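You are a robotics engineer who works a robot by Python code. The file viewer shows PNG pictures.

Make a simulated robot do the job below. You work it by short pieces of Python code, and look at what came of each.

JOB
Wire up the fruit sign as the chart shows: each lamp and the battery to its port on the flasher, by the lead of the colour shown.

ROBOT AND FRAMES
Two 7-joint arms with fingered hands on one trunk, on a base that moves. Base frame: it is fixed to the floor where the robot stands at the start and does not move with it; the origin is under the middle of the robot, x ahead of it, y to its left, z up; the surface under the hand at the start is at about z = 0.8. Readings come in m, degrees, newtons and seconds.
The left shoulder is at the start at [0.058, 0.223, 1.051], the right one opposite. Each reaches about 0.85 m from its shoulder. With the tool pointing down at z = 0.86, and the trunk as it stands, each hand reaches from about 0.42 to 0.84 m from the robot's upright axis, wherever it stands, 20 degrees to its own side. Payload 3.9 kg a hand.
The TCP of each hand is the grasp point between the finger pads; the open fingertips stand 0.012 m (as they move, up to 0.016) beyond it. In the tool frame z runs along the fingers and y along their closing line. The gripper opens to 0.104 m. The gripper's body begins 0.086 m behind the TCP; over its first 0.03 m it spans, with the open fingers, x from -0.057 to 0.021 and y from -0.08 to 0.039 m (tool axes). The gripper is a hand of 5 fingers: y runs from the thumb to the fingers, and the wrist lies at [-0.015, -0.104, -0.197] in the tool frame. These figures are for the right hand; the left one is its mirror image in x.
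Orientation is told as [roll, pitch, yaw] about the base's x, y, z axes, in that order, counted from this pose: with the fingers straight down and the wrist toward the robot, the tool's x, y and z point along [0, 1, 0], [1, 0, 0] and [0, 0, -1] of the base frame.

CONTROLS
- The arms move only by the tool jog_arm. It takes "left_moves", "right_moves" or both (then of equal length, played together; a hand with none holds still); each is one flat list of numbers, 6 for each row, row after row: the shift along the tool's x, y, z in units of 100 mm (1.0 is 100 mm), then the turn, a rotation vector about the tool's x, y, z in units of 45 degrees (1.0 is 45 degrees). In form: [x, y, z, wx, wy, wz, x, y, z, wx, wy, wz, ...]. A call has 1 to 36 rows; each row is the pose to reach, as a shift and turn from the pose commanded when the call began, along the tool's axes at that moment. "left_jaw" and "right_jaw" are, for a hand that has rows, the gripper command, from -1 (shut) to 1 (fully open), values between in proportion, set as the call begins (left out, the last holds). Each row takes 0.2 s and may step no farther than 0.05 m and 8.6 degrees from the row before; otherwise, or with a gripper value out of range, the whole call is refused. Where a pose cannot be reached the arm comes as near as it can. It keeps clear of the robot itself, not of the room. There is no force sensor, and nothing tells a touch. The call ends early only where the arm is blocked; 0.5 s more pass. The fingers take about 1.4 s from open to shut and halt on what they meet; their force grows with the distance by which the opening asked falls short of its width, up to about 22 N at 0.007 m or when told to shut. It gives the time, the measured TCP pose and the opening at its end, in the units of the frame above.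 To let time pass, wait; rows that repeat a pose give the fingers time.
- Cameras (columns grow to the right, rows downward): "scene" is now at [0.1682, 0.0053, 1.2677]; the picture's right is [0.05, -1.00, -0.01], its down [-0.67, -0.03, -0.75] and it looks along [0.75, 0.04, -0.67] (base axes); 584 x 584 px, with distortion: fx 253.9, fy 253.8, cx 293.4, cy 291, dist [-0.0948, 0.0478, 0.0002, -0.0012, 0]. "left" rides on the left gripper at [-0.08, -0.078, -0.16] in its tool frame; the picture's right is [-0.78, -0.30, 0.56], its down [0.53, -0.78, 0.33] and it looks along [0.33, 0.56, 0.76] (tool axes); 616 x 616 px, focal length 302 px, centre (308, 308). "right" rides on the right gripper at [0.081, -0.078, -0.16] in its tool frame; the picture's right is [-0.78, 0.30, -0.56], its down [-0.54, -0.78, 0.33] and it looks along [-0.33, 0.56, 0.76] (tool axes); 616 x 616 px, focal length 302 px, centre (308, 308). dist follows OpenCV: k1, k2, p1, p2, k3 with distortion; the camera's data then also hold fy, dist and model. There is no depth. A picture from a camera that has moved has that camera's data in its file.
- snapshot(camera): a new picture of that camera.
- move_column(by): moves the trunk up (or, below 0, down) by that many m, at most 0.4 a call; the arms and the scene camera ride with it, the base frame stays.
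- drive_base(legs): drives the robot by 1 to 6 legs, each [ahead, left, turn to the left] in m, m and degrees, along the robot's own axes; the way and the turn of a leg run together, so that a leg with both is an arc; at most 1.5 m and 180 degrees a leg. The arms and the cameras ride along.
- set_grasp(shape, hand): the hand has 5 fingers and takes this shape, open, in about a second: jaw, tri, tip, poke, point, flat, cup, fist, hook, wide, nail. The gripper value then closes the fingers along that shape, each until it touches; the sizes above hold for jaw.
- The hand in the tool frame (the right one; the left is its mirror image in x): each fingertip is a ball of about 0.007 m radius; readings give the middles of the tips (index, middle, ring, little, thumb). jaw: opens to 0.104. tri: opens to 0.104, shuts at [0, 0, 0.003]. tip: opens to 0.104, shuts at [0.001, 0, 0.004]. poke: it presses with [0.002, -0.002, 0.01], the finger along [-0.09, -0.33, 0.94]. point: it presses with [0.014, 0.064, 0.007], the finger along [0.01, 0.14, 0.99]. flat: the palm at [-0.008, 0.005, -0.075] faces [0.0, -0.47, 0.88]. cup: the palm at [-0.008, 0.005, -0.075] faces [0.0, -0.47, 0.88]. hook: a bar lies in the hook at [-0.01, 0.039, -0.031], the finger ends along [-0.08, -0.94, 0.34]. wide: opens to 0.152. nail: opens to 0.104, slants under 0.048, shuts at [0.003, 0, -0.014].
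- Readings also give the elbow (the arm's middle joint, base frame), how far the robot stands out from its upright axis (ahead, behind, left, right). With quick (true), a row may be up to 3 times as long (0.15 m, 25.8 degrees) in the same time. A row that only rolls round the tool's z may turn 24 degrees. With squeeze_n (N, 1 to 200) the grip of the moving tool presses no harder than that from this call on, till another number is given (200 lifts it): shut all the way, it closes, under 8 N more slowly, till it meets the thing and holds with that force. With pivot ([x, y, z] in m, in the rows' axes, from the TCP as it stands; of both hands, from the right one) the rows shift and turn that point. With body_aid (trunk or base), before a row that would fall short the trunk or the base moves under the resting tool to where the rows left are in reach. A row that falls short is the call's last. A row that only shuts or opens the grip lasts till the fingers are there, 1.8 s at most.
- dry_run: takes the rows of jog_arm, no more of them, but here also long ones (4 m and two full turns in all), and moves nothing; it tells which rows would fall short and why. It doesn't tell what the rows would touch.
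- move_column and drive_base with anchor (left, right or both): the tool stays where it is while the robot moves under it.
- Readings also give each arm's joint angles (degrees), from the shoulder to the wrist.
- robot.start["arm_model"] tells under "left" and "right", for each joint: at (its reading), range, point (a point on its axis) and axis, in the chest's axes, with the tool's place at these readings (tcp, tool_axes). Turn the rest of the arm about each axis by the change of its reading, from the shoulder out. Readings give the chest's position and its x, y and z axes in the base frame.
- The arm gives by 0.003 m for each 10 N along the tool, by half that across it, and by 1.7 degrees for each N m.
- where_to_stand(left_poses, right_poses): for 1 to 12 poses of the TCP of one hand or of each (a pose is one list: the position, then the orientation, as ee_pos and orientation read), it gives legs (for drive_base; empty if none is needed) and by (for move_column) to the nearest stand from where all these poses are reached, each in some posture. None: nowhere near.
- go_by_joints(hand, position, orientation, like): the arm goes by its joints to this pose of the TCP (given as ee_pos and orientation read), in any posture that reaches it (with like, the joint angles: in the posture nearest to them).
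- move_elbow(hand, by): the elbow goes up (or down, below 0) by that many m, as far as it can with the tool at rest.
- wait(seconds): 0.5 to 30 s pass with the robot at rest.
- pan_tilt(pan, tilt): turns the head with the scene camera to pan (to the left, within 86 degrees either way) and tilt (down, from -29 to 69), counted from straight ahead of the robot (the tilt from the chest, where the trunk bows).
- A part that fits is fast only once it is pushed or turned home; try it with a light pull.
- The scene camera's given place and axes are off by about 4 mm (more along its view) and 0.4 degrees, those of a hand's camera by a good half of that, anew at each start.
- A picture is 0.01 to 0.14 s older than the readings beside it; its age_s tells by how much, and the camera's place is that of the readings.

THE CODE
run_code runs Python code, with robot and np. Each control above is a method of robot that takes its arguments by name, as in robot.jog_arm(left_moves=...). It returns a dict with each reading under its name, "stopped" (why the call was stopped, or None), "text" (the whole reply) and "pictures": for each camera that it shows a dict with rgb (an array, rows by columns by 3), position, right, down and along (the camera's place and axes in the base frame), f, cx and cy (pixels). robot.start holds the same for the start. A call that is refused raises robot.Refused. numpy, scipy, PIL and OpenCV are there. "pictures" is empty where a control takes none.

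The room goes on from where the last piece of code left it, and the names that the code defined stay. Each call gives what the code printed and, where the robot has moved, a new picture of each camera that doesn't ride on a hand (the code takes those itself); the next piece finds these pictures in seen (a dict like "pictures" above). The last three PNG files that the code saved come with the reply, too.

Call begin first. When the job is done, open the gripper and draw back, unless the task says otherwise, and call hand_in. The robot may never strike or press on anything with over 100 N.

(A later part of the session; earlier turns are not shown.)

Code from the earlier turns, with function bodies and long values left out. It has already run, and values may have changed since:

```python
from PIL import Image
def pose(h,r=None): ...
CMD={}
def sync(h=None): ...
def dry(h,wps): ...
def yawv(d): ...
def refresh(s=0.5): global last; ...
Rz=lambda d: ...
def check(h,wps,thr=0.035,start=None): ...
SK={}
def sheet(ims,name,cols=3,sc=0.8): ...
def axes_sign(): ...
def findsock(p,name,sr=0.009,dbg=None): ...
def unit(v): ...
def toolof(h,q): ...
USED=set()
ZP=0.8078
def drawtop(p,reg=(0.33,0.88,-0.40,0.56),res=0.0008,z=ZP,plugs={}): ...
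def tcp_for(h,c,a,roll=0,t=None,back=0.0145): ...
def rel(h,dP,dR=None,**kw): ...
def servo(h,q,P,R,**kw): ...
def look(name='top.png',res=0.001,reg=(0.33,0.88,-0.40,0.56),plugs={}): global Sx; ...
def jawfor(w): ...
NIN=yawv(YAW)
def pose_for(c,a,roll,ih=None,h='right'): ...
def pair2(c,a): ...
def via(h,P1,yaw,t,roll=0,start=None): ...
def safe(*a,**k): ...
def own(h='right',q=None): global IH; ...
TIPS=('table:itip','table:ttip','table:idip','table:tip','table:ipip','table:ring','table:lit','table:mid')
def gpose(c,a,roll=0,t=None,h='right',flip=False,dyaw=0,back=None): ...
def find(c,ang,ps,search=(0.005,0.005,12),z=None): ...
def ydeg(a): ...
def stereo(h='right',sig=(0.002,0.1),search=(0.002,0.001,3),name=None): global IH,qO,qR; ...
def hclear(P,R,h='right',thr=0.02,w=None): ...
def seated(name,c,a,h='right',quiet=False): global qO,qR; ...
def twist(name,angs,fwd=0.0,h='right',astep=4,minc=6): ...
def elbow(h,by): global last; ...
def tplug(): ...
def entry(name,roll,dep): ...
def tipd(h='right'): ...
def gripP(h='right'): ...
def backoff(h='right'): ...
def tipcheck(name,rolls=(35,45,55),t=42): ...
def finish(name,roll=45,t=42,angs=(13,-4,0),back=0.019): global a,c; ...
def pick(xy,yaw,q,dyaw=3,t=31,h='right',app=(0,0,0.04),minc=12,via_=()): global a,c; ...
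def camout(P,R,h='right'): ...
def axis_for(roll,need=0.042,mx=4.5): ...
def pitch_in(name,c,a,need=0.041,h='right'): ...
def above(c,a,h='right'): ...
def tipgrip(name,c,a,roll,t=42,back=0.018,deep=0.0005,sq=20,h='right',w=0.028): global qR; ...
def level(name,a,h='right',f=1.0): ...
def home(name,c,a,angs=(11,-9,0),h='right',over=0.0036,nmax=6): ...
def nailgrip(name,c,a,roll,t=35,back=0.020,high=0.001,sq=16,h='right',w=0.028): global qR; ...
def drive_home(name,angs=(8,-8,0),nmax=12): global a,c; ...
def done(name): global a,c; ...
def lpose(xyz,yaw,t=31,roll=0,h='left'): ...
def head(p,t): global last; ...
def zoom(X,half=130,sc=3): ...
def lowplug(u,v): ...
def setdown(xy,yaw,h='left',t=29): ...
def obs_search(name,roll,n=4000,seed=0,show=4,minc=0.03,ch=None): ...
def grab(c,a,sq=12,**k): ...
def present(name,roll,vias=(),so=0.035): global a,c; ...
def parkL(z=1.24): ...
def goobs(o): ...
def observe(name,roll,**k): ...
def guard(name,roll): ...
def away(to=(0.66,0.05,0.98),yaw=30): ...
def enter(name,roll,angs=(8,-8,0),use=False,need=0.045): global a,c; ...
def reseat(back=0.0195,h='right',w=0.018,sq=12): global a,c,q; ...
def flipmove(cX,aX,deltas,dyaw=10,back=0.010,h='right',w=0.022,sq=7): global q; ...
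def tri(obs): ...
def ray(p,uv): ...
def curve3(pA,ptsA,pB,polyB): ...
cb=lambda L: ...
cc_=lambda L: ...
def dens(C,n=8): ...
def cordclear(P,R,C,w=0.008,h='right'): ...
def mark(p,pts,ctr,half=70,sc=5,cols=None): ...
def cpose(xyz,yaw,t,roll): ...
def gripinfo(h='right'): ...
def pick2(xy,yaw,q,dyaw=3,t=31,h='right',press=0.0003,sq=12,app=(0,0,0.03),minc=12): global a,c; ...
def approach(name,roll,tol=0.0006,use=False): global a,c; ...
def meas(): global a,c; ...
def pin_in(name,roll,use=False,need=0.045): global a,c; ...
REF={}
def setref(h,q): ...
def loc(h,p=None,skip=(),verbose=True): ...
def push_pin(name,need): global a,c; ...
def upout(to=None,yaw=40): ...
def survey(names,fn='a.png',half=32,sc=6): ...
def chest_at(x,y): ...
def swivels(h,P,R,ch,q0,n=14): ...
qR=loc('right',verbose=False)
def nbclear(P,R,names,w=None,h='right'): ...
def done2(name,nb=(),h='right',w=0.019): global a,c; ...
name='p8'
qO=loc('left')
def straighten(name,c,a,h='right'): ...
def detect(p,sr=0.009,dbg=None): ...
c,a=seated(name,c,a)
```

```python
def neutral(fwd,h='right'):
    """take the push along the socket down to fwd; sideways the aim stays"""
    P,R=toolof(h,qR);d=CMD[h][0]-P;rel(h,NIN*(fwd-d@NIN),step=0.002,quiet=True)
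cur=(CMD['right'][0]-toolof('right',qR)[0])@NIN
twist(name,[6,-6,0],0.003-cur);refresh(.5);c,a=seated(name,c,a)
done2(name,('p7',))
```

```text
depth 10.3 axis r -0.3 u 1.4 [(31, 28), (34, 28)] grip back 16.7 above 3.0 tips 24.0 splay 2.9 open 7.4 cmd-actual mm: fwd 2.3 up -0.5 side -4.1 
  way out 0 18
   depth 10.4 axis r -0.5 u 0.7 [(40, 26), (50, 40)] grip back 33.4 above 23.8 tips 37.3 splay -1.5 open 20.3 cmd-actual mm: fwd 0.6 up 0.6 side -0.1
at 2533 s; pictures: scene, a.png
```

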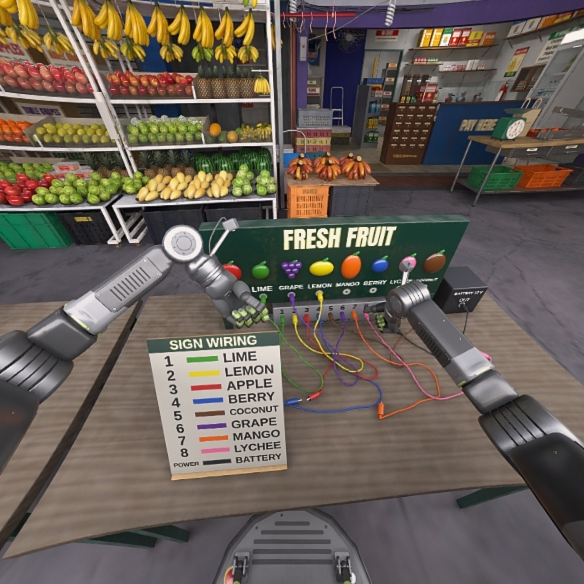

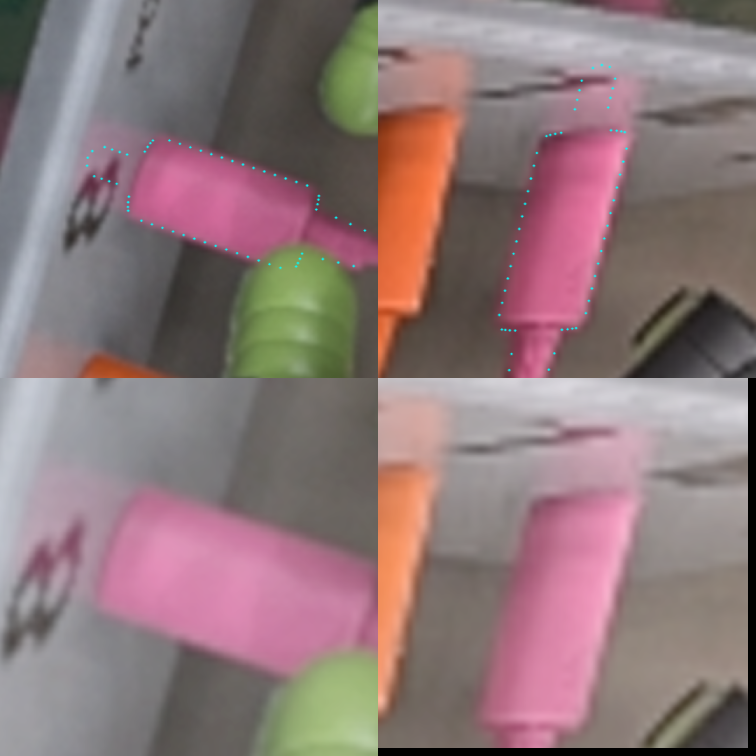

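```python
P,R=CMD['right'];n,r,u=axes_sign()
safe('right',[(P-n*0.02+u*0.02+r*0.01,R)],fresh=False,step=0.012,minc=3,jaw=jawfor(0.028))
refresh(.5);q=loc('right');c,a=find((0.78,-0.002),28,[q],search=(0.006,0.006,12))
P,R=gpose(c,a,t=31,dyaw=3);print(hclear(P,R,w=0.021,thr=0.03))
w=via('right',P+[-0.01,0,0.055],ydeg(a)+3,31,0)
print(check('right',w+[(P,R)]))
safe('right',w,step=0.015,minc=8)
q=loc('right')
pick2(c[:2],ydeg(a),q,sq=8,press=0.0005,minc=8)
```

```text
clearance {'flasher:itip': 33, 'in_p8:itip': 23}
right at [0.7707 0.0729 0.8763] err mm [-0.1  0.3 -0.4] deg 0.4 open 0.0276 q [41.8, 32.1, -34.8, 81.6, 33.8, -76.8, 128.4]
  loc right 4 of 4 [-0.5  0.4  0.3] [-0.11 -0.01  0.01]
found [ 0.7806 -0.0012  0.8078] yaw 33.5 [(37, 30)]
{'table:itip': -2, 'table:ring': -2}
({'table:itip': -2, 'table:palm': 16, 'in_coconut:imcp': 35}, np.float64(0.0), array([ 38.,  40., -49.,  75.,  14., -50., 104.]))
  clearance {'in_coconut:imcp': 35}
right at [ 0.7563 -0.0107  0.8488] err mm [-1.4 -1.3  0.1] deg 0.4 open 0.0276 q [38.8, 45.5, -47.1, 86.3, 18.4, -58.2, 102.4]
  loc right 3 of 3 [ 0.1 -0.1 -0.5] [-0.08 -0.02  0.04]
found [ 0.7806 -0.001   0.8078] yaw 33.7 [(34, 30)]
  clearance {'table:itip': 12, 'table:palm': 30}
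right at [ 0.7697 -0.0077  0.8094] err mm [1.9 1.5 1.7] deg 0.4 open 0.0276 q [38.7, 41.2, -48.9, 77.3, 15.6, -52.1, 103.5]
  plug [ 0.7806 -0.0011  0.8078] 32.0 [(23, 18)] n 2
  plug [0.7813 0.     0.8078] 35.8 [(27, 24)] n 2
  tool err before closing [ 0.2 -0.2  0. ]
  refit [0.7824 0.0018 0.8078] 44.8 [(20, 12)] (array([ 0.0215,  0.0003, -0.0024]), array([ 0.8508, -0.1106,  0.5138]))
  tool err closed [ 0. -0.  1.] tips 23.9 splay 1.2 open 8.1
  own [(17, 12)] shift mm 1.3 deg 3.4 tips 23.9 splay 0.5 open 7.6
back 21.6 above 1.4 open 7.6 [ 0.0217 -0.0002 -0.002 ]
at 2543 s; pictures: scene, p.png
```

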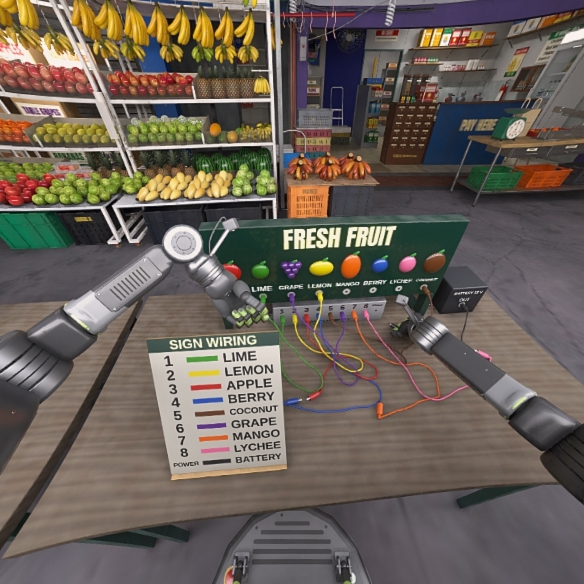

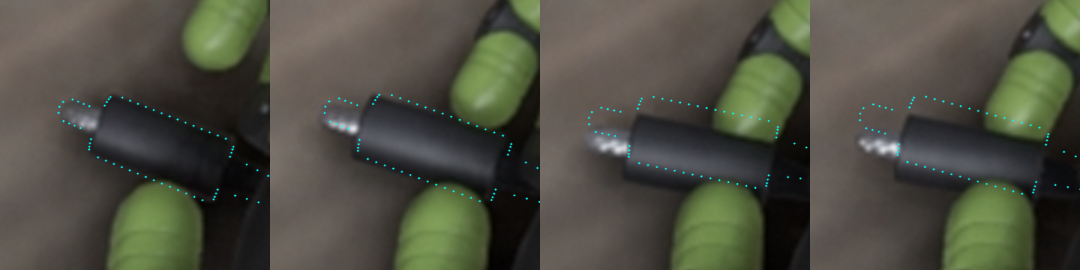

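```python
name='p9'
IH=(np.array([0.0218,-0.004,-0.002]),unit(np.array([0.85,-0.1,0.514])))
safe('right',[pose_for((0.772,0.005,0.845),yawv(30),8),pose_for((0.765,0.025,0.86),yawv(15),25)],step=0.008,astep=4,fresh=False,minc=8);refresh(.5)
im=own();c,a=stereo();print(gripinfo())
sheet([im]+pair2(c,a),'a.png',3,0.8)
for ro in (26,30,34,38,42,46,50): print(ro,hclear(*entry(name,ro,0.0104)))
```

```text
clearance {'table:itip': 19}
right at [0.7485 0.0238 0.8477] err mm [1.7 0.1 0.4] deg 0.2 open 0.0076 q [41.0, 35.9, -38.3, 81.9, 29.0, -79.7, 120.7]
  own [(35, 35)] shift mm 0.9 deg 1.7 tips 23.7 splay 1.2 open 7.6
  stereo [(36, 36), (25, 25)] (3, 150) moved [0.1 0.  1. ] deg 2.9 t 29.3 [ 0.0214 -0.0053 -0.0025] tips 23.7 splay 1.2 open 7.6
back 21.8 above 1.1 open 7.6
26 {'sign:cam': 20, 'lamps:cam': 12, 'flasher:tip': 11, 'flasher:ttip': 14, 'in_p8:tip': 4, 'in_p8:ttip': 15}
30 {'sign:cam': 20, 'lamps:cam': 13, 'flasher:tip': 11, 'flasher:ttip': 14, 'in_p8:tip': 6, 'in_p8:ttip': 15}
34 {'sign:cam': 20, 'lamps:cam': 8, 'flasher:tip': 11, 'flasher:ttip': 14, 'in_p8:tip': 8, 'in_p8:ttip': 15}
38 {'table:idip': 18, 'sign:cam': 20, 'lamps:cam': 6, 'flasher:tip': 11, 'flasher:ttip': 14, 'in_p8:tip': 10, 'in_p8:ttip': 16}
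42 {'table:idip': 16, 'table:ipip': 18, 'sign:cam': 20, 'lamps:cam': 6, 'flasher:tip': 11, 'flasher:ttip': 14, 'in_p8:tip': 13, 'in_p8:ttip': 16}
46 {'table:ipip': 14, 'table:idip': 14, 'sign:cam': 20, 'lamps:cam': 8, 'flasher:tip': 11, 'flasher:ttip': 14, 'in_p8:tip': 15, 'in_p8:ttip': 17}
50 {'table:ipip': 11, 'table:idip': 13, 'sign:cam': 20, 'lamps:cam': 10, 'flasher:tip': 11, 'flasher:ttip': 14, 'in_p8:ttip': 17, 'in_p8:tip': 17}
at 2547 s; pictures: scene, a.png
```

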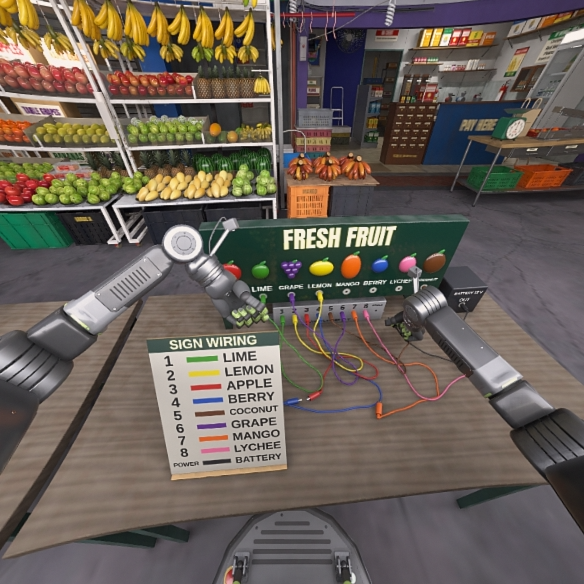

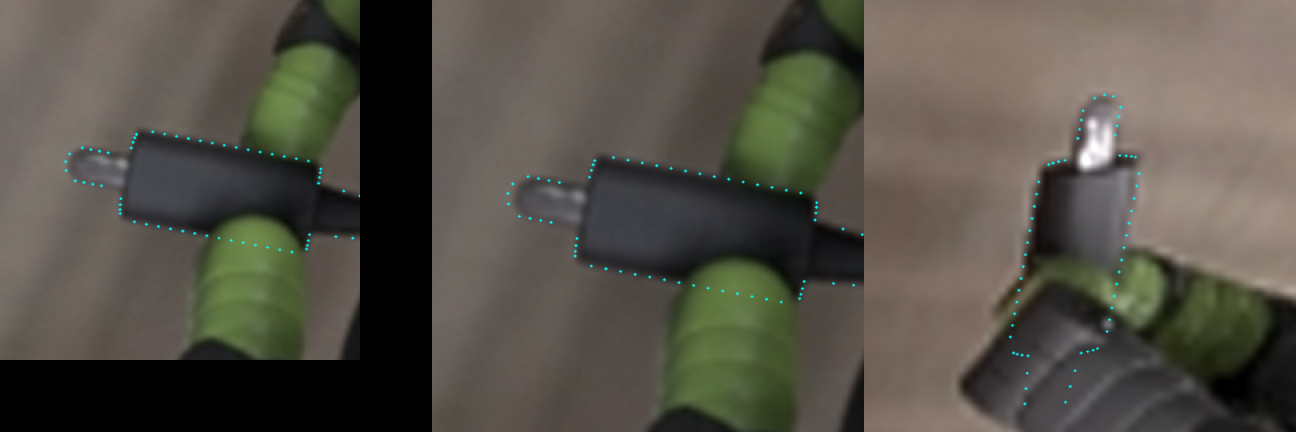

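```python
ROLL=36
present(name,ROLL,so=0.03);print(gripinfo())
REF.clear();qO=loc('left');setref('left',qO)
pin_in(name,ROLL,need=0.046)
print(hclear(*toolof('right',qR)))
```

```text
clearance {'table:idip': 20, 'sign:cam': 27, 'lamps:cam': 16, 'in_p8:ttip': 17}
right at [0.7722 0.0561 0.8372] err mm [1.9 1.4 1. ] deg 0.2 open 0.0077 q [45.8, 27.6, -36.3, 69.7, 32.4, -82.4, 128.7]
  own [(36, 36)] shift mm 0.2 deg 0.1 tips 23.8 splay 1.8 open 7.7
  stereo [(35, 35), (30, 28)] (3, 149) moved [-0.   0.  -0.1] deg 1.2 t 30.4 [ 0.0213 -0.0051 -0.0023] tips 23.8 splay 1.8 open 7.7
tip: gap 18.0 right -0.2 up 1.8 mm; axis right -0.2 up -1.3 deg
back 22.1 above 0.9 open 7.7
  loc left 2 of 2 [ 0.4  0.3 -0.2] [-0.02 -0.    0.06]
  ref left 51
  entry clearance {'table:idip': 19, 'lamps:cam': 14, 'flasher:tip': 19, 'in_p8:tip': 9, 'in_p8:ttip': 15}
  stereo [(36, 36), (30, 29)] (3, 135) moved [ 0.1 -0.1  0. ] deg 0.8 t 29.6 [ 0.0214 -0.0051 -0.0023] tips 23.8 splay 1.8 open 7.7
   tip: gap 7.9 right -0.1 up 0.5 mm; axis right 3.1 up 5.1 deg back 22.2 above 1.1 open 7.7
  stereo [(36, 34), (30, 29)] (2, 122) moved [-0.   0.1 -0.3] deg 0.5 t 30.1 [ 0.0212 -0.005  -0.0021] tips 23.8 splay 1.8 open 7.7
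   tip: gap 5.0 right 0.1 up -0.3 mm; axis right 2.9 up 4.6 deg back 22.1 above 1.3 open 7.7
  stereo [(36, 33), (30, 29)] (2, 124) moved [-0.6  0.3  0.3] deg 1.5 t 29.6 [ 0.0207 -0.0053 -0.0024] tips 23.8 splay 1.8 open 7.9
tip: gap -2.3 right 0.4 up 0.2 mm; axis right 2.0 up 5.9 deg cmd-actual mm: fwd -0.1 up -0.5 side -0.7 | N fwd -1 up -2 side -4 back 21.6 above 1.4 open 7.9
   pitch_in: shift 2.8, +2.7 deg
   depth 2.3 axis r 1.3 u 3.0 [(34, 31), (35, 33)] grip back 21.8 above 1.9 tips 23.8 splay 0.2 open 7.5 cmd-actual mm: fwd 0.3 up 0.8 side -0.1 
   pitch_in: shift 1.5, +0.2 deg
   depth 2.1 axis r -0.5 u 0.0 [(33, 31), (34, 31)] grip back 21.7 above 1.8 tips 23.8 splay 0.2 open 7.6 cmd-actual mm: fwd 0.4 up 0.4 side -0.2 
{'flasher:tip': 20, 'in_p8:tip': 12, 'in_p8:ttip': 17}
at 2559 s; pictures: scene, b.png
```

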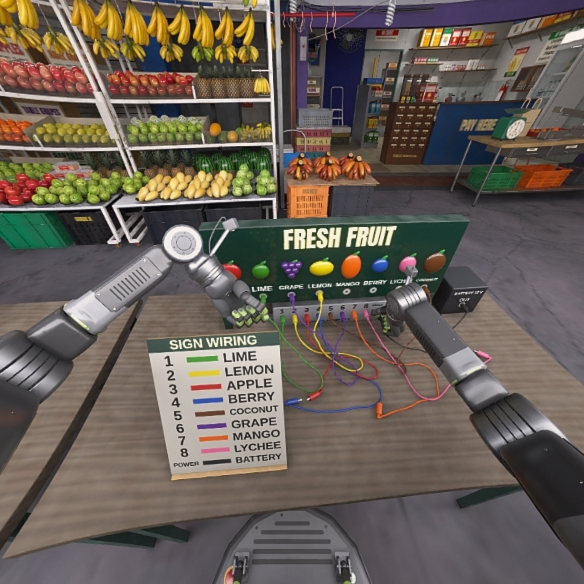

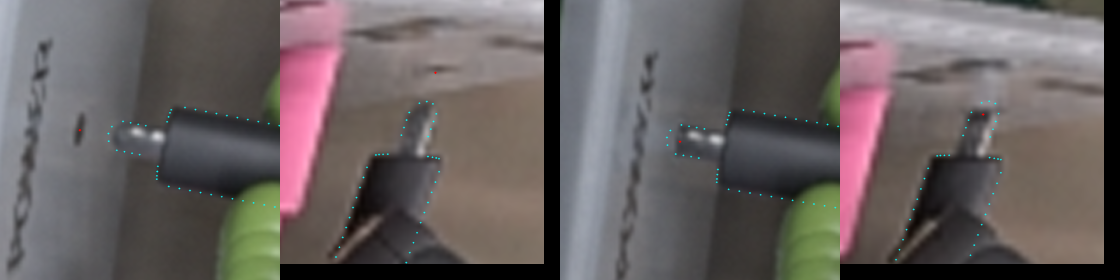

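```python
rel('right',[0,0,0],squeeze_n=11,quiet=True)
drive_home(name,(7,-7,0));print(hclear(*toolof('right',qR)))
sheet(pair2(c,a),'a.png',2,0.8)
```

```text
depth 3.8 axis r 1.6 u -1.4 [(35, 30), (31, 28)] grip back 21.2 above 1.3 tips 25.0 splay 1.4 open 6.9 cmd-actual mm: fwd 0.9 up 0.4 side 0.8 
   depth 5.1 axis r 1.0 u 1.0 [(35, 31), (34, 28)] grip back 20.9 above 1.7 tips 25.0 splay 1.4 open 6.9 cmd-actual mm: fwd 1.4 up 0.5 side 0.5 
   depth 5.9 axis r 0.8 u 1.1 [(34, 30), (31, 30)] grip back 20.7 above 1.4 tips 24.6 splay 2.6 open 7.0 cmd-actual mm: fwd 1.6 up 0.5 side 0.3 
   depth 6.4 axis r -0.6 u -0.1 [(35, 32), (31, 28)] grip back 20.3 above 1.1 tips 24.6 splay 2.6 open 6.9 cmd-actual mm: fwd 2.0 up -0.1 side 0.1 
   depth 7.5 axis r 0.5 u 0.0 [(33, 30), (27, 22)] grip back 20.0 above 1.0 tips 24.6 splay 2.6 open 7.0 cmd-actual mm: fwd 1.6 up 0.3 side 0.4 
   depth 9.0 axis r 0.9 u 1.0 [(35, 29), (28, 26)] grip back 19.8 above 1.2 tips 24.6 splay 2.6 open 7.0 cmd-actual mm: fwd 1.3 up 0.3 side 0.5 
   depth 10.1 axis r 0.6 u 0.5 [(35, 33), (28, 27)] grip back 19.6 above 1.2 tips 24.6 splay 2.6 open 6.9 cmd-actual mm: fwd 1.7 up 0.2 side 0.3 
   depth 10.6 axis r 0.6 u -0.1 [(32, 31), (32, 26)] grip back 19.0 above 1.7 tips 23.7 splay 2.4 open 6.9 cmd-actual mm: fwd 1.7 up -0.2 side 0.6 
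{'lamps:cam': 12, 'flasher:tip': 8, 'flasher:ttip': 10, 'in_p8:tip': 12, 'in_p8:ttip': 18}
at 2589 s; pictures: scene, a.png
```

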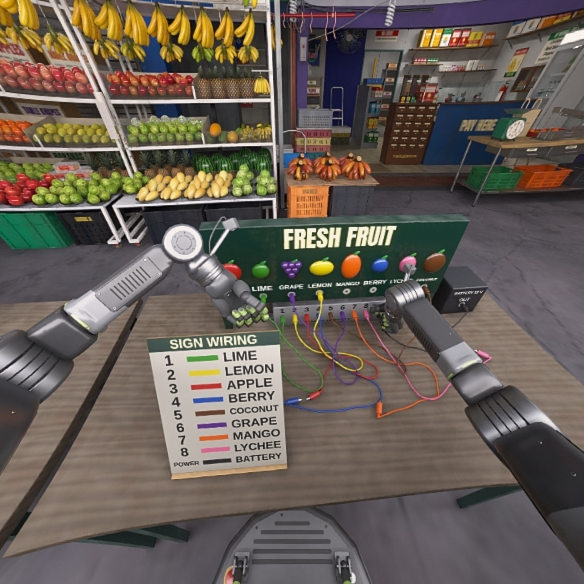

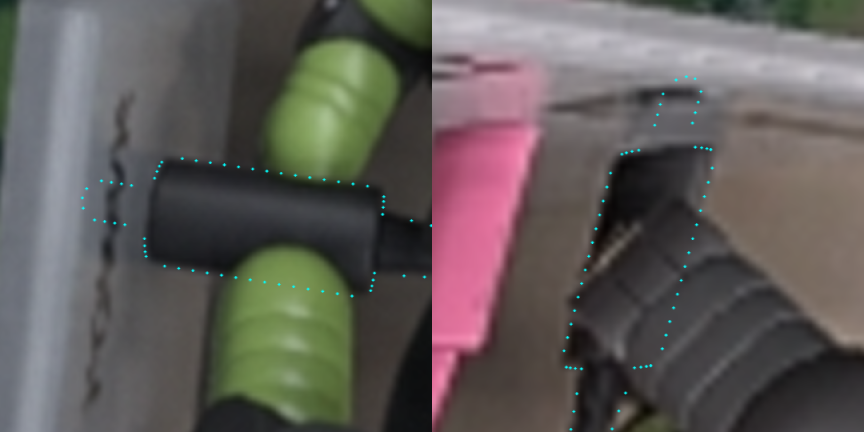

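```python
done2(name,('p8',))
P,R=CMD['right'];n,r,u=axes_sign()
safe('right',[(P-n*0.02+u*0.02,R),(P-n*0.04+u*0.04-r*0.02,R)],fresh=False,step=0.012,minc=3,jaw=jawfor(0.028));refresh(.5)
survey(['p5','p6','p7','p8','p9'],'b.png')
safe('right',via('right',(0.55,-0.25,1.05),70,31,0),step=0.025,minc=12)
look(res=0.0007,reg=(0.33,0.86,-0.40,0.36))
```

```text
way out 0 17
   depth 10.3 axis r 0.8 u 2.5 [(37, 32), (49, 49)] grip back 32.1 above 25.3 tips 36.1 splay -0.1 open 20.3 cmd-actual mm: fwd -1.4 up 0.4 side 1.7 
  clearance {'sign:tip': 31, 'flasher:ttip': 33, 'in_p9:itip': 20}
right at [0.7527 0.061  0.8944] err mm [1.9 0.7 0.4] deg 0.1 open 0.0283 q [41.1, 32.7, -34.0, 88.4, 29.4, -86.8, 140.5]
p5 10.4 r -0.2 u -0.1 3 131
p6 10.4 r 0.1 u -1.6 3 116
p7 10.3 r 0.1 u -0.4 3 122
p8 10.4 r 0.2 u -0.3 3 122
p9 10.4 r 0.7 u 2.6 3 119
right at [ 0.5464 -0.2495  1.0513] err mm [-3.6  0.5  1.3] deg 0.2 open 0.0283 q [40.0, 104.4, -53.1, 84.8, 138.0, -42.1, -6.5]
at 2600 s; pictures: scene, a.png, b.png, top.png
```

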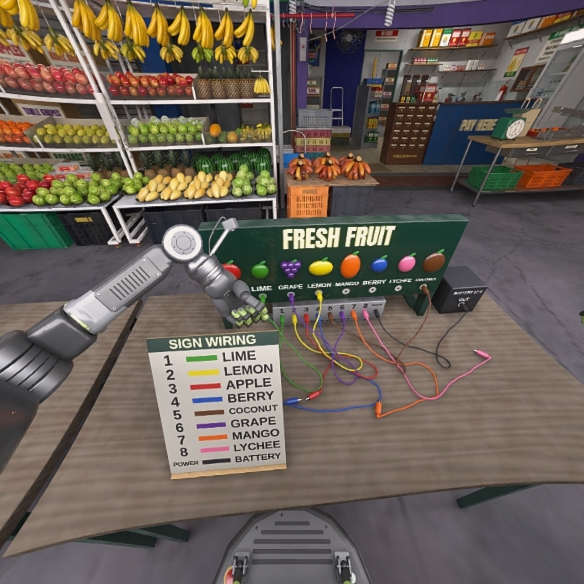

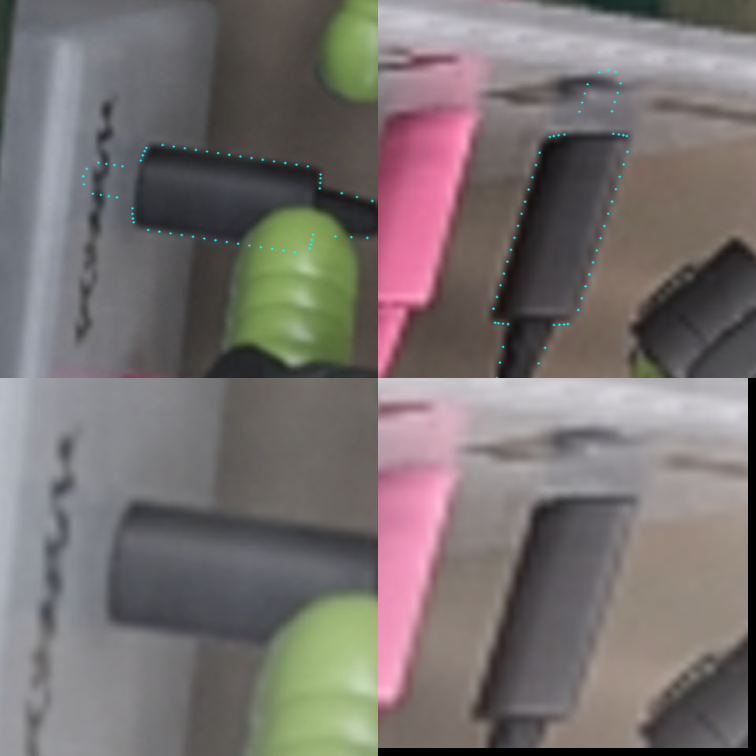

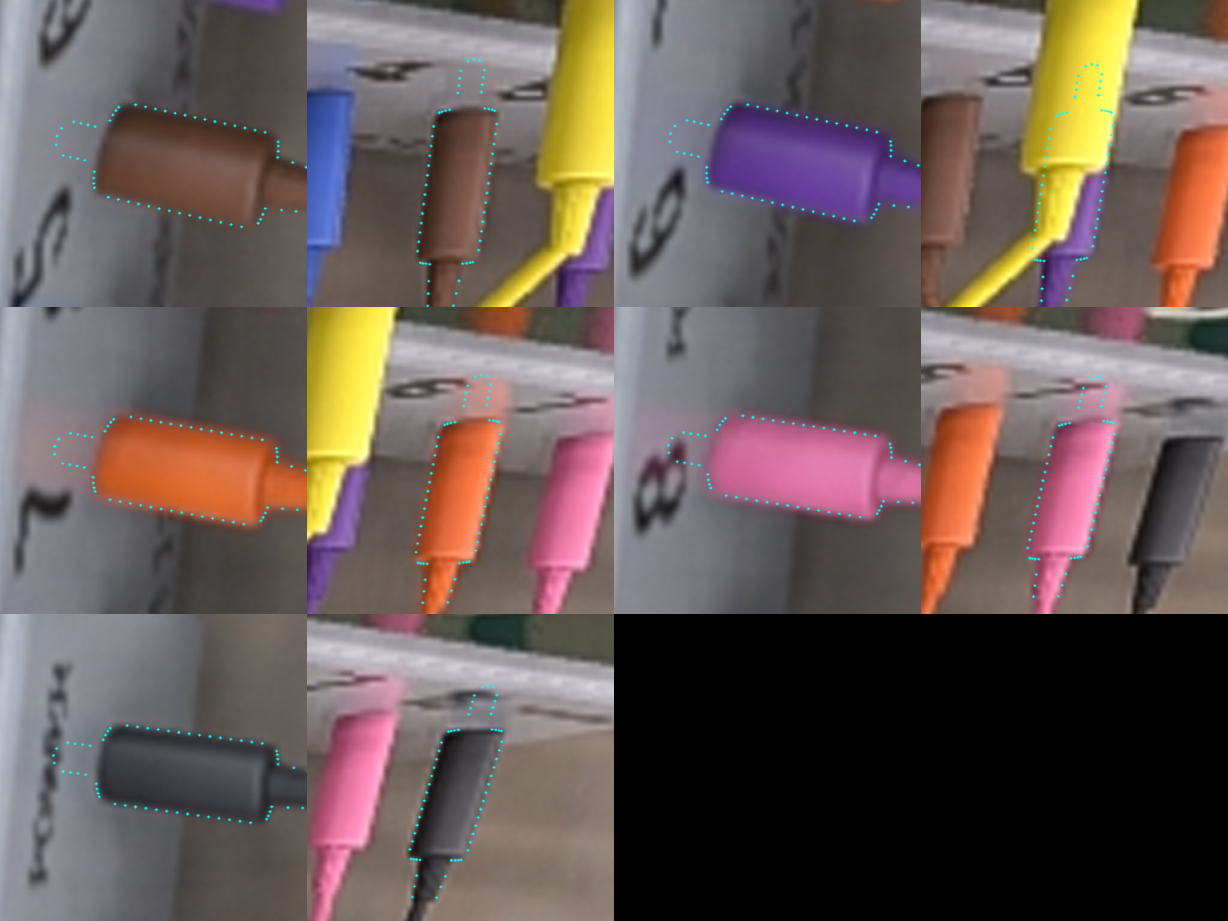

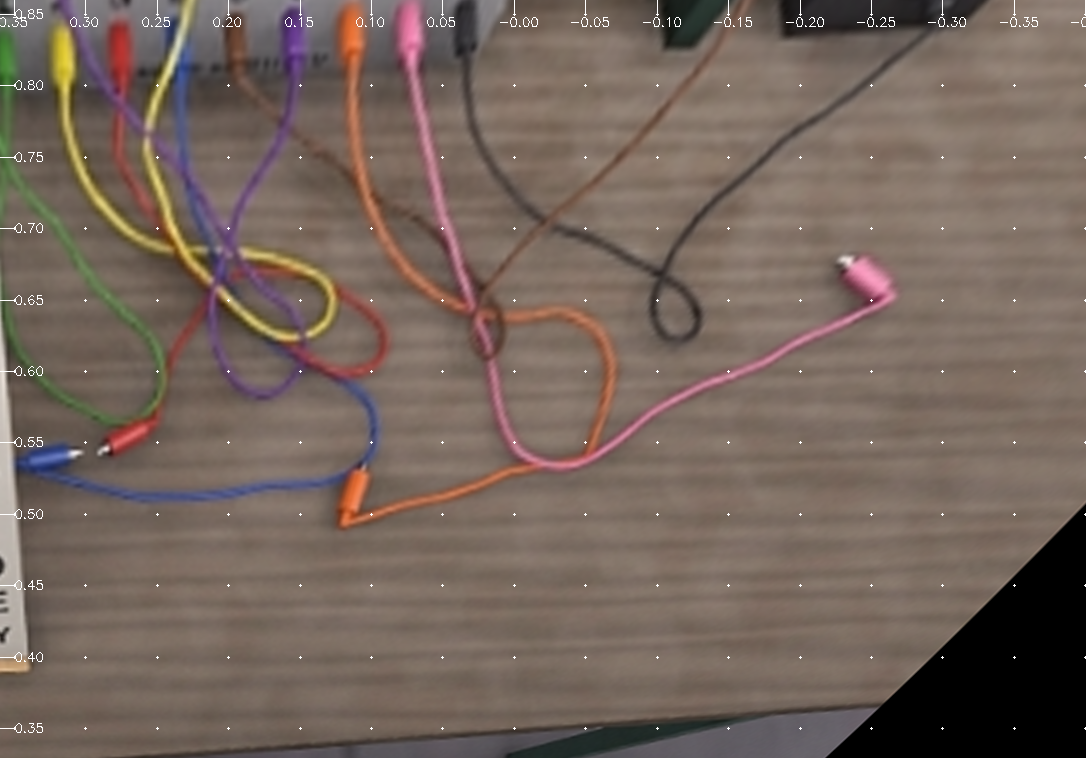

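```python
def cordmove(pt,yaw,deltas,h='right',lift=0.006,w=0.020,t=31,look_=True):
    """pinch a cord that lies on the table, lift a little, move by deltas (dx,dy[,dyaw]), let go"""
    global q
    pt=np.array([pt[0],pt[1],ZP]);P,R=tcp_for(h,pt,yawv(yaw),0,t,0)
    q=loc(h,verbose=False);servo(h,q,P+[0,0,0.006],R,step=0.008,quiet=True,jaw=jawfor(w));q=loc(h,verbose=False)
    servo(h,q,P+[0,0,-0.0005],R,step=0.003,quiet=True);q=loc(h,verbose=False);ims=[mark(q,[pt-[0,0,0.005]],pt,70,4)]
    rel(h,[0,0,0],jaw=-1,squeeze_n=6,quiet=True);refresh(1.0)
    rel(h,[0,0,lift],step=0.006,quiet=True);q=loc(h,verbose=False);ims.append(mark(q,[],pt,70,4))
    for d in deltas: rel(h,[d[0],d[1],0],Rz(d[2]) if len(d)>2 else None,step=0.008,astep=4,quiet=True)
    q=loc(h,verbose=False);ims.append(mark(q,[],toolof(h,q)[0],70,4));sheet(ims,'p.png',3,0.7)
    rel(h,[0,0,-lift+0.003],quiet=True);rel(h,[0,0,0],jaw=jawfor(0.026),quiet=True);refresh(.5)
    rel(h,[0,0,0.05],step=0.01,quiet=True,jaw=jawfor(0.028));refresh(.5);q=loc(h,verbose=False)
def hovercord(pt,yaw,h='right',hz=0.03,t=31,minc=12):
    global q
    P,R=tcp_for(h,np.array([pt[0],pt[1],ZP]),yawv(yaw),0,t,0)
    safe(h,via(h,P+[0,0,0.08],yaw,t,0)+[(P+[0,0,hz],R)],jaw=jawfor(0.022),allow=TIPS,step=0.025,minc=minc);refresh(.5)
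    q=loc(h,verbose=False);Image.fromarray(drawtop(q,(pt[0]-0.09,pt[0]+0.09,pt[1]-0.1,pt[1]+0.13),res=0.0003,z=0.803)).save('a.png')
elbow('right',-0.12);sync()
hovercord((0.512,0.03),102)
```

```text
elbow [0.1322, -0.2093, 1.1559] [141.4, 104.3, -126.4, 84.6, 103.6, -62.7, 8.7] None {}
  clearance {'table:itip': 28}
right at [0.5151 0.0374 0.8253] err mm [4.2 2.3 1.6] deg 0.3 open 0.0224 q [76.5, 80.2, -118.2, 108.3, 130.7, -9.6, -22.3]
at 2607 s; pictures: scene, a.png
```

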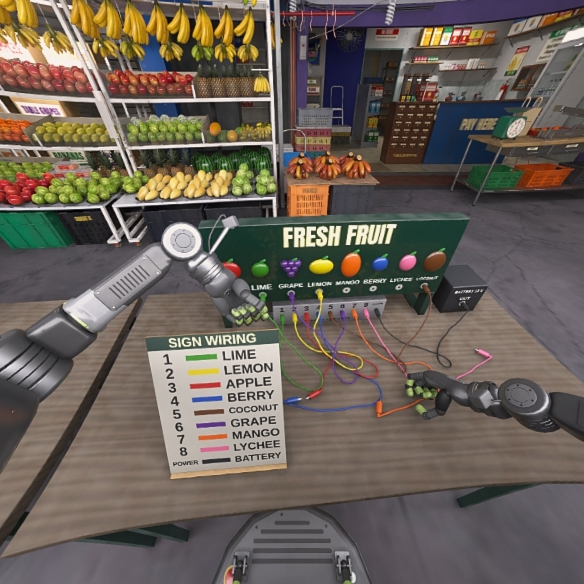

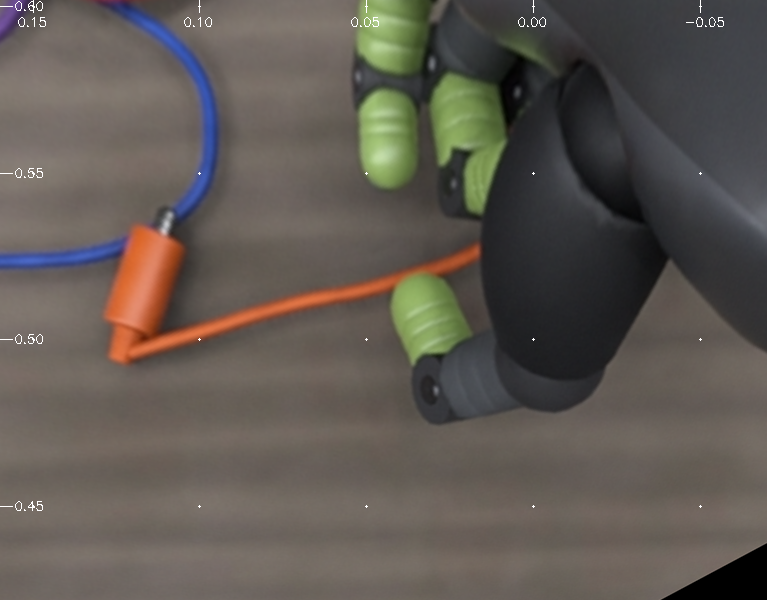

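```python
elbow('right',-0.12);sync()
cordmove((0.5135,0.052),101,[(-0.045,-0.015,-12),(-0.015,-0.05,-12)])
Image.fromarray(drawtop(q,(0.38,0.62,-0.10,0.18),res=0.0004)).save('a.png')
```

```text
elbow [0.1563, -0.1849, 1.0634] [-10.7, 64.6, -11.4, 108.4, 88.5, -37.2, 2.2] None {'table:ring': 30, 'table:palm': 47}
at 2624 s; pictures: scene, p.png, a.png
```

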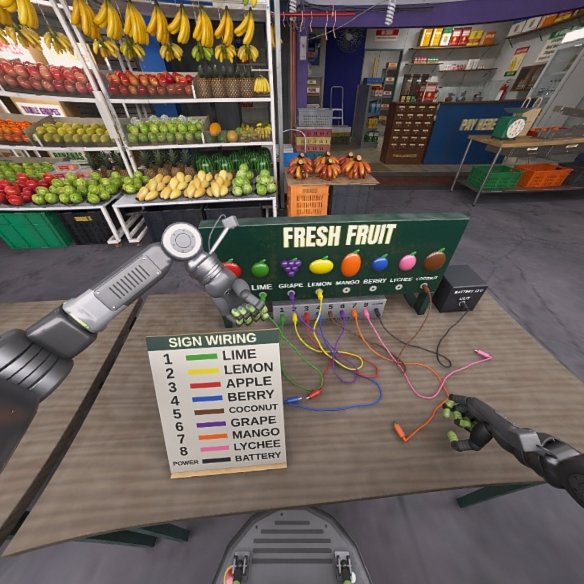

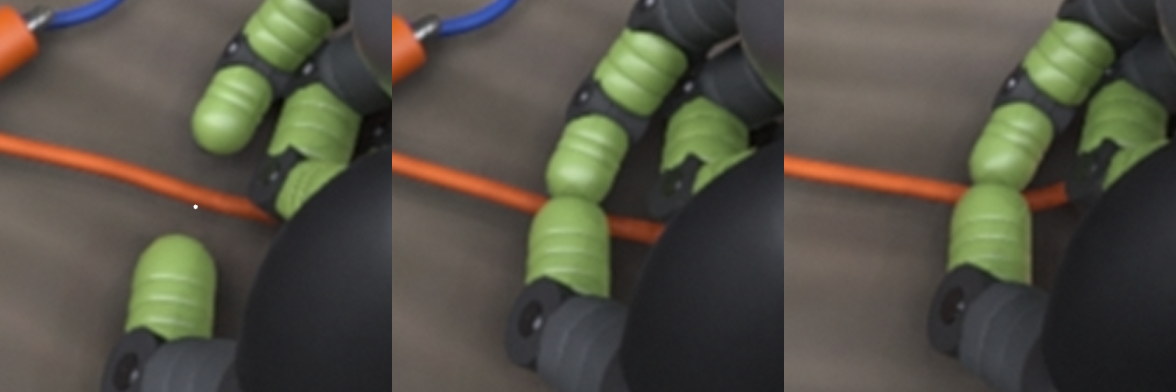

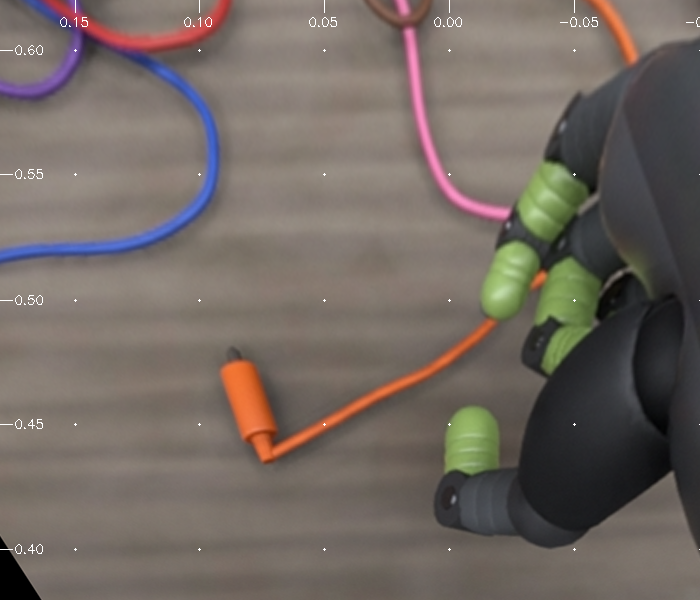

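```python
c,a=find((0.473,0.085),18,[q],search=(0.006,0.006,12))
P,R=gpose(c,a,t=31,dyaw=3,back=0.019)
w=via('right',P+[0,0,0.06],ydeg(a)+3,31,0)
print(check('right',w+[(P,R)]));print(dry('right',w+[(P,R)])[:300])
```

```text
found [0.4723 0.085  0.8078] yaw 18.8 [(49, 46)]
({'table:itip': -2, 'table:palm': 16}, np.float64(0.0), array([-31.,  -4.,  -5., 132., -33., -62.,  83.]))
every row is in reach
right fingertips at the last pose, as now bent (base frame): [[0.463, 0.058, 0.805], [0.429, 0.072, 0.828], [0.411, 0.069, 0.827], [0.399, 0.065, 0.827], [0.447, 0.099, 0.806]]
at 2624 s; pictures: scene
```

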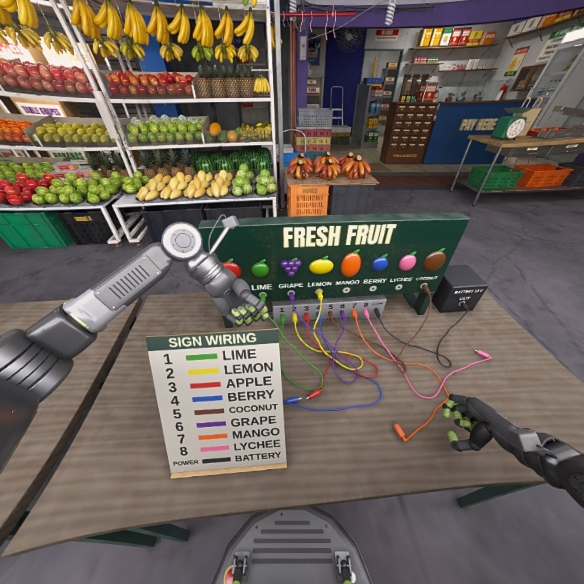

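```python
safe('right',w,step=0.025,jaw=jawfor(0.028))
elbow('right',0.05);sync()
q=loc('right');BACK=0.0195
pick2(c[:2],ydeg(a),q,sq=8,press=0.0005)
```

```text
right at [0.4609 0.0814 0.8534] err mm [ 1.8  0.6 -0.3] deg 0.5 open 0.0282 q [-26.9, 3.8, -9.2, 141.7, -31.8, -77.5, 84.4]
elbow [0.1321, -0.0988, 0.9596] [-10.5, 41.9, -35.6, 141.8, -22.1, -97.8, 123.7] None {}
  loc right 1 of 1 [-0.  -0.5 -0.4] [ 0.03 -0.01  0.01]
found [0.4715 0.0842 0.8078] yaw 18.6 [(32, 29)]
  clearance {'table:itip': 12, 'table:palm': 30}
right at [0.4556 0.0805 0.8062] err mm [-2.3  0.6 -1.5] deg 0.2 open 0.0282 q [-13.6, 41.8, -37.6, 134.8, -25.7, -90.4, 128.7]
  plug [0.4708 0.086  0.8078] 18.6 [(45, 41)] n 0
  plug [0.4722 0.0846 0.8078] 18.2 [(45, 38)] n 0
  tool err before closing [-0.7 -0.3 -0.8]
  refit [0.4709 0.0852 0.8078] 18.8 [(33, 31)] (array([ 0.0196,  0.    , -0.0055]), array([0.8611, 0.045 , 0.5065]))
  tool err closed [-0.8 -0.4 -0.5] tips 23.4 splay 1.3 open 11.2
  own [(35, 33)] shift mm 0.6 deg 1.0 tips 25.6 splay -0.6 open 11.1
back 19.4 above 0.1 open 11.1 [ 0.0197 -0.0007 -0.0051]
at 2634 s; pictures: scene, p.png
```

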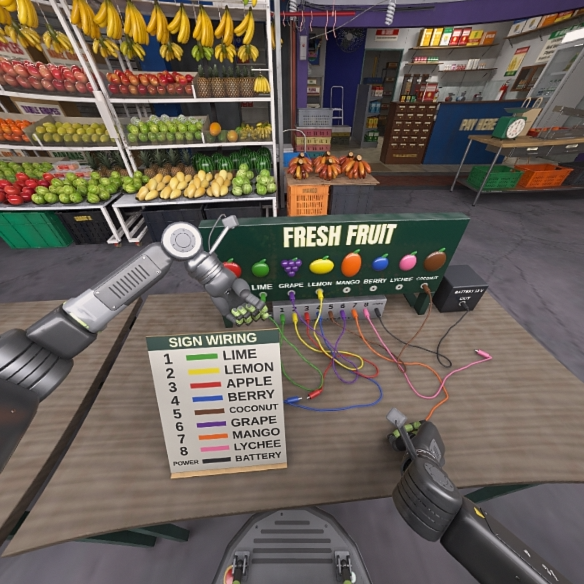

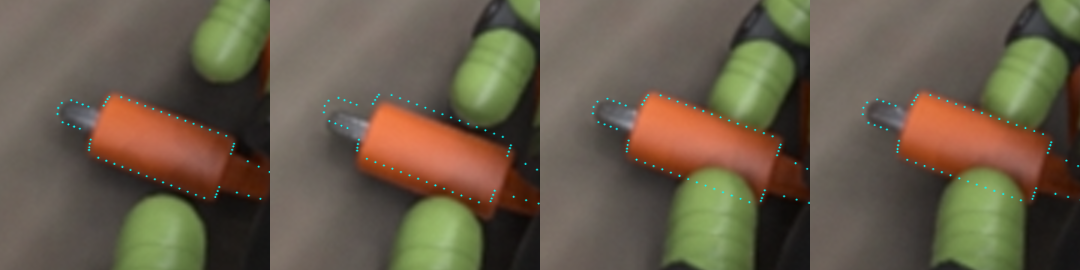

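```python
name='mango'
w=[pose_for((0.49,0.10,0.86),yawv(28),0),pose_for((0.53,0.17,0.875),yawv(52),0),pose_for((0.58,0.22,0.90),yawv(62),0),pose_for((0.65,0.22,0.935),yawv(50),15),pose_for((0.70,0.18,0.955),yawv(28),35)]
safe('right',w,step=0.014,astep=5,fresh=False);im=own();print(gripinfo())
for ro in (30,38,46,54,62): print(ro,hclear(*entry(name,ro,0.0104)))
look(res=0.0007,reg=(0.40,0.86,-0.35,0.36))
```

```text
clearance {'table:itip': 26}
right at [0.6819 0.1821 0.9421] err mm [-2.   2.3 -0.4] deg 0.3 open 0.0111 q [36.5, 22.4, -23.6, 104.3, 32.1, -100.7, 108.8]
  own [(34, 31)] shift mm 0.4 deg 0.8 tips 25.6 splay -0.6 open 11.1
back 19.4 above 0.3 open 11.1
30 {'sign:itip': 10, 'sign:ttip': 12, 'lamps:tmcp': 20}
38 {'sign:itip': 10, 'sign:ttip': 12, 'lamps:tmcp': 17}
46 {'sign:itip': 10, 'sign:ttip': 12, 'lamps:tmcp': 16}
54 {'sign:itip': 10, 'sign:ttip': 12, 'lamps:tmcp': 16, 'lamps:tip': 18}
62 {'sign:itip': 10, 'sign:ttip': 12, 'lamps:tip': 15, 'lamps:tmcp': 17, 'flasher:idip': 19}
at 2641 s; pictures: scene, top.png
```

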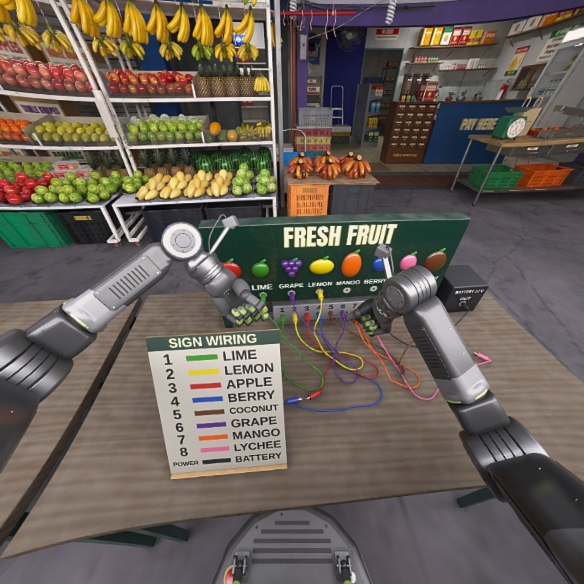

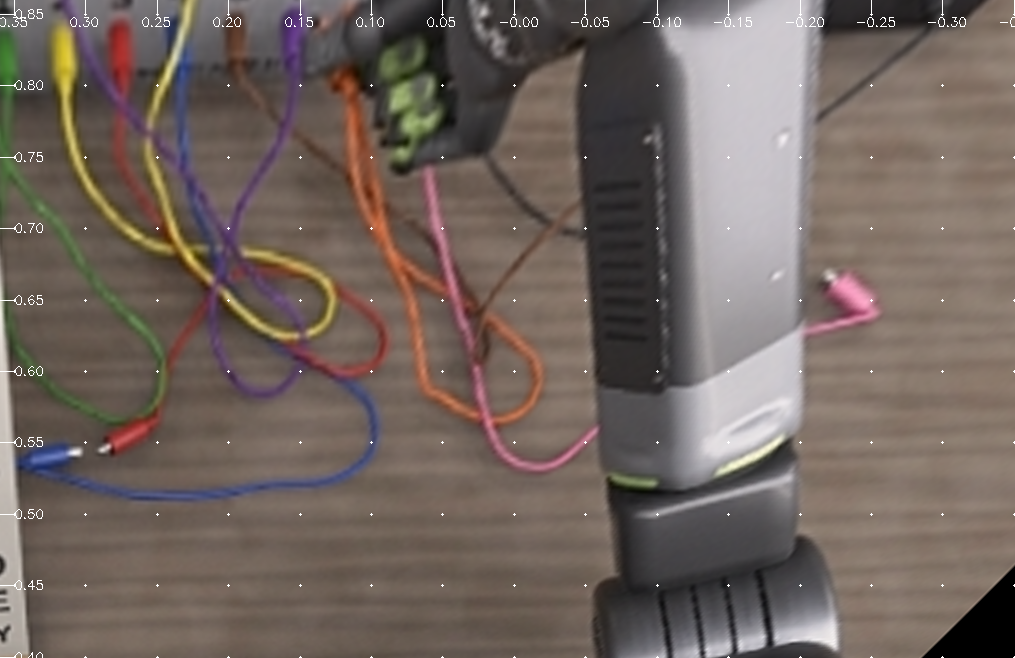

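```python
ROLL=46
observe(name,ROLL);REF.clear()
present(name,ROLL,[pose_for((0.74,0.162,0.945),yawv(10),46)]);print(gripinfo())
qO=loc('left');setref('left',qO)
Image.fromarray(np.hstack([qR['rgb'],qO['rgb']])).save('c.png')
```

```text
obs 0.270 [0.651 0.287 0.994] [-26.  43.  28.] stereo 54 los 62 clear 37 [493. 163.]
  obs 0.287 [0.636 0.243 1.042] [-24.  59.  44.] stereo 52 los 63 clear 32 [463. 151.]
  obs 0.294 [0.67  0.306 1.018] [-30.  49.  31.] stereo 59 los 58 clear 38 [491. 215.]
  obs 0.300 [0.684 0.326 0.999] [-31.  26.  17.] stereo 57 los 59 clear 41 [483. 223.]
  obs 0.319 [0.639 0.337 1.035] [-40.  51.   4.] stereo 61 los 55 clear 30 [449. 119.]
  obs 0.321 [0.631 0.328 1.056] [-24.  50.   5.] stereo 51 los 64 clear 47 [429.  67.]
  cands 439 {'reach': 10, 'chartfore': 121, 'strut2fore': 8}
  clearance {'chart:fore': 25}
{'chart:fore': 21}
right at [0.7574 0.1687 0.9256] err mm [-3.6 -0.5 -1.5] deg 0.5 open 0.0111 q [41.1, 14.3, -19.5, 87.1, 24.8, -95.5, 125.5]
  own [(34, 34)] shift mm 2.7 deg 0.3 tips 25.6 splay -0.6 open 11.1
  stereo [(34, 32), (19, 19)] (3, 3) moved [-0.1 -0.5  1.2] deg 0.3 t 30.5 [ 0.0191 -0.0004 -0.0039] tips 25.6 splay -0.6 open 11.1
tip: gap 27.3 right -0.6 up -0.5 mm; axis right 0.3 up -0.3 deg
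back 19.5 above 1.6 open 11.1
  loc left 3 of 3 [-0.5  0.9 -2. ] [-0.   -0.04 -0.  ]
  ref left 88
at 2645 s; pictures: scene, b.png, c.png
```

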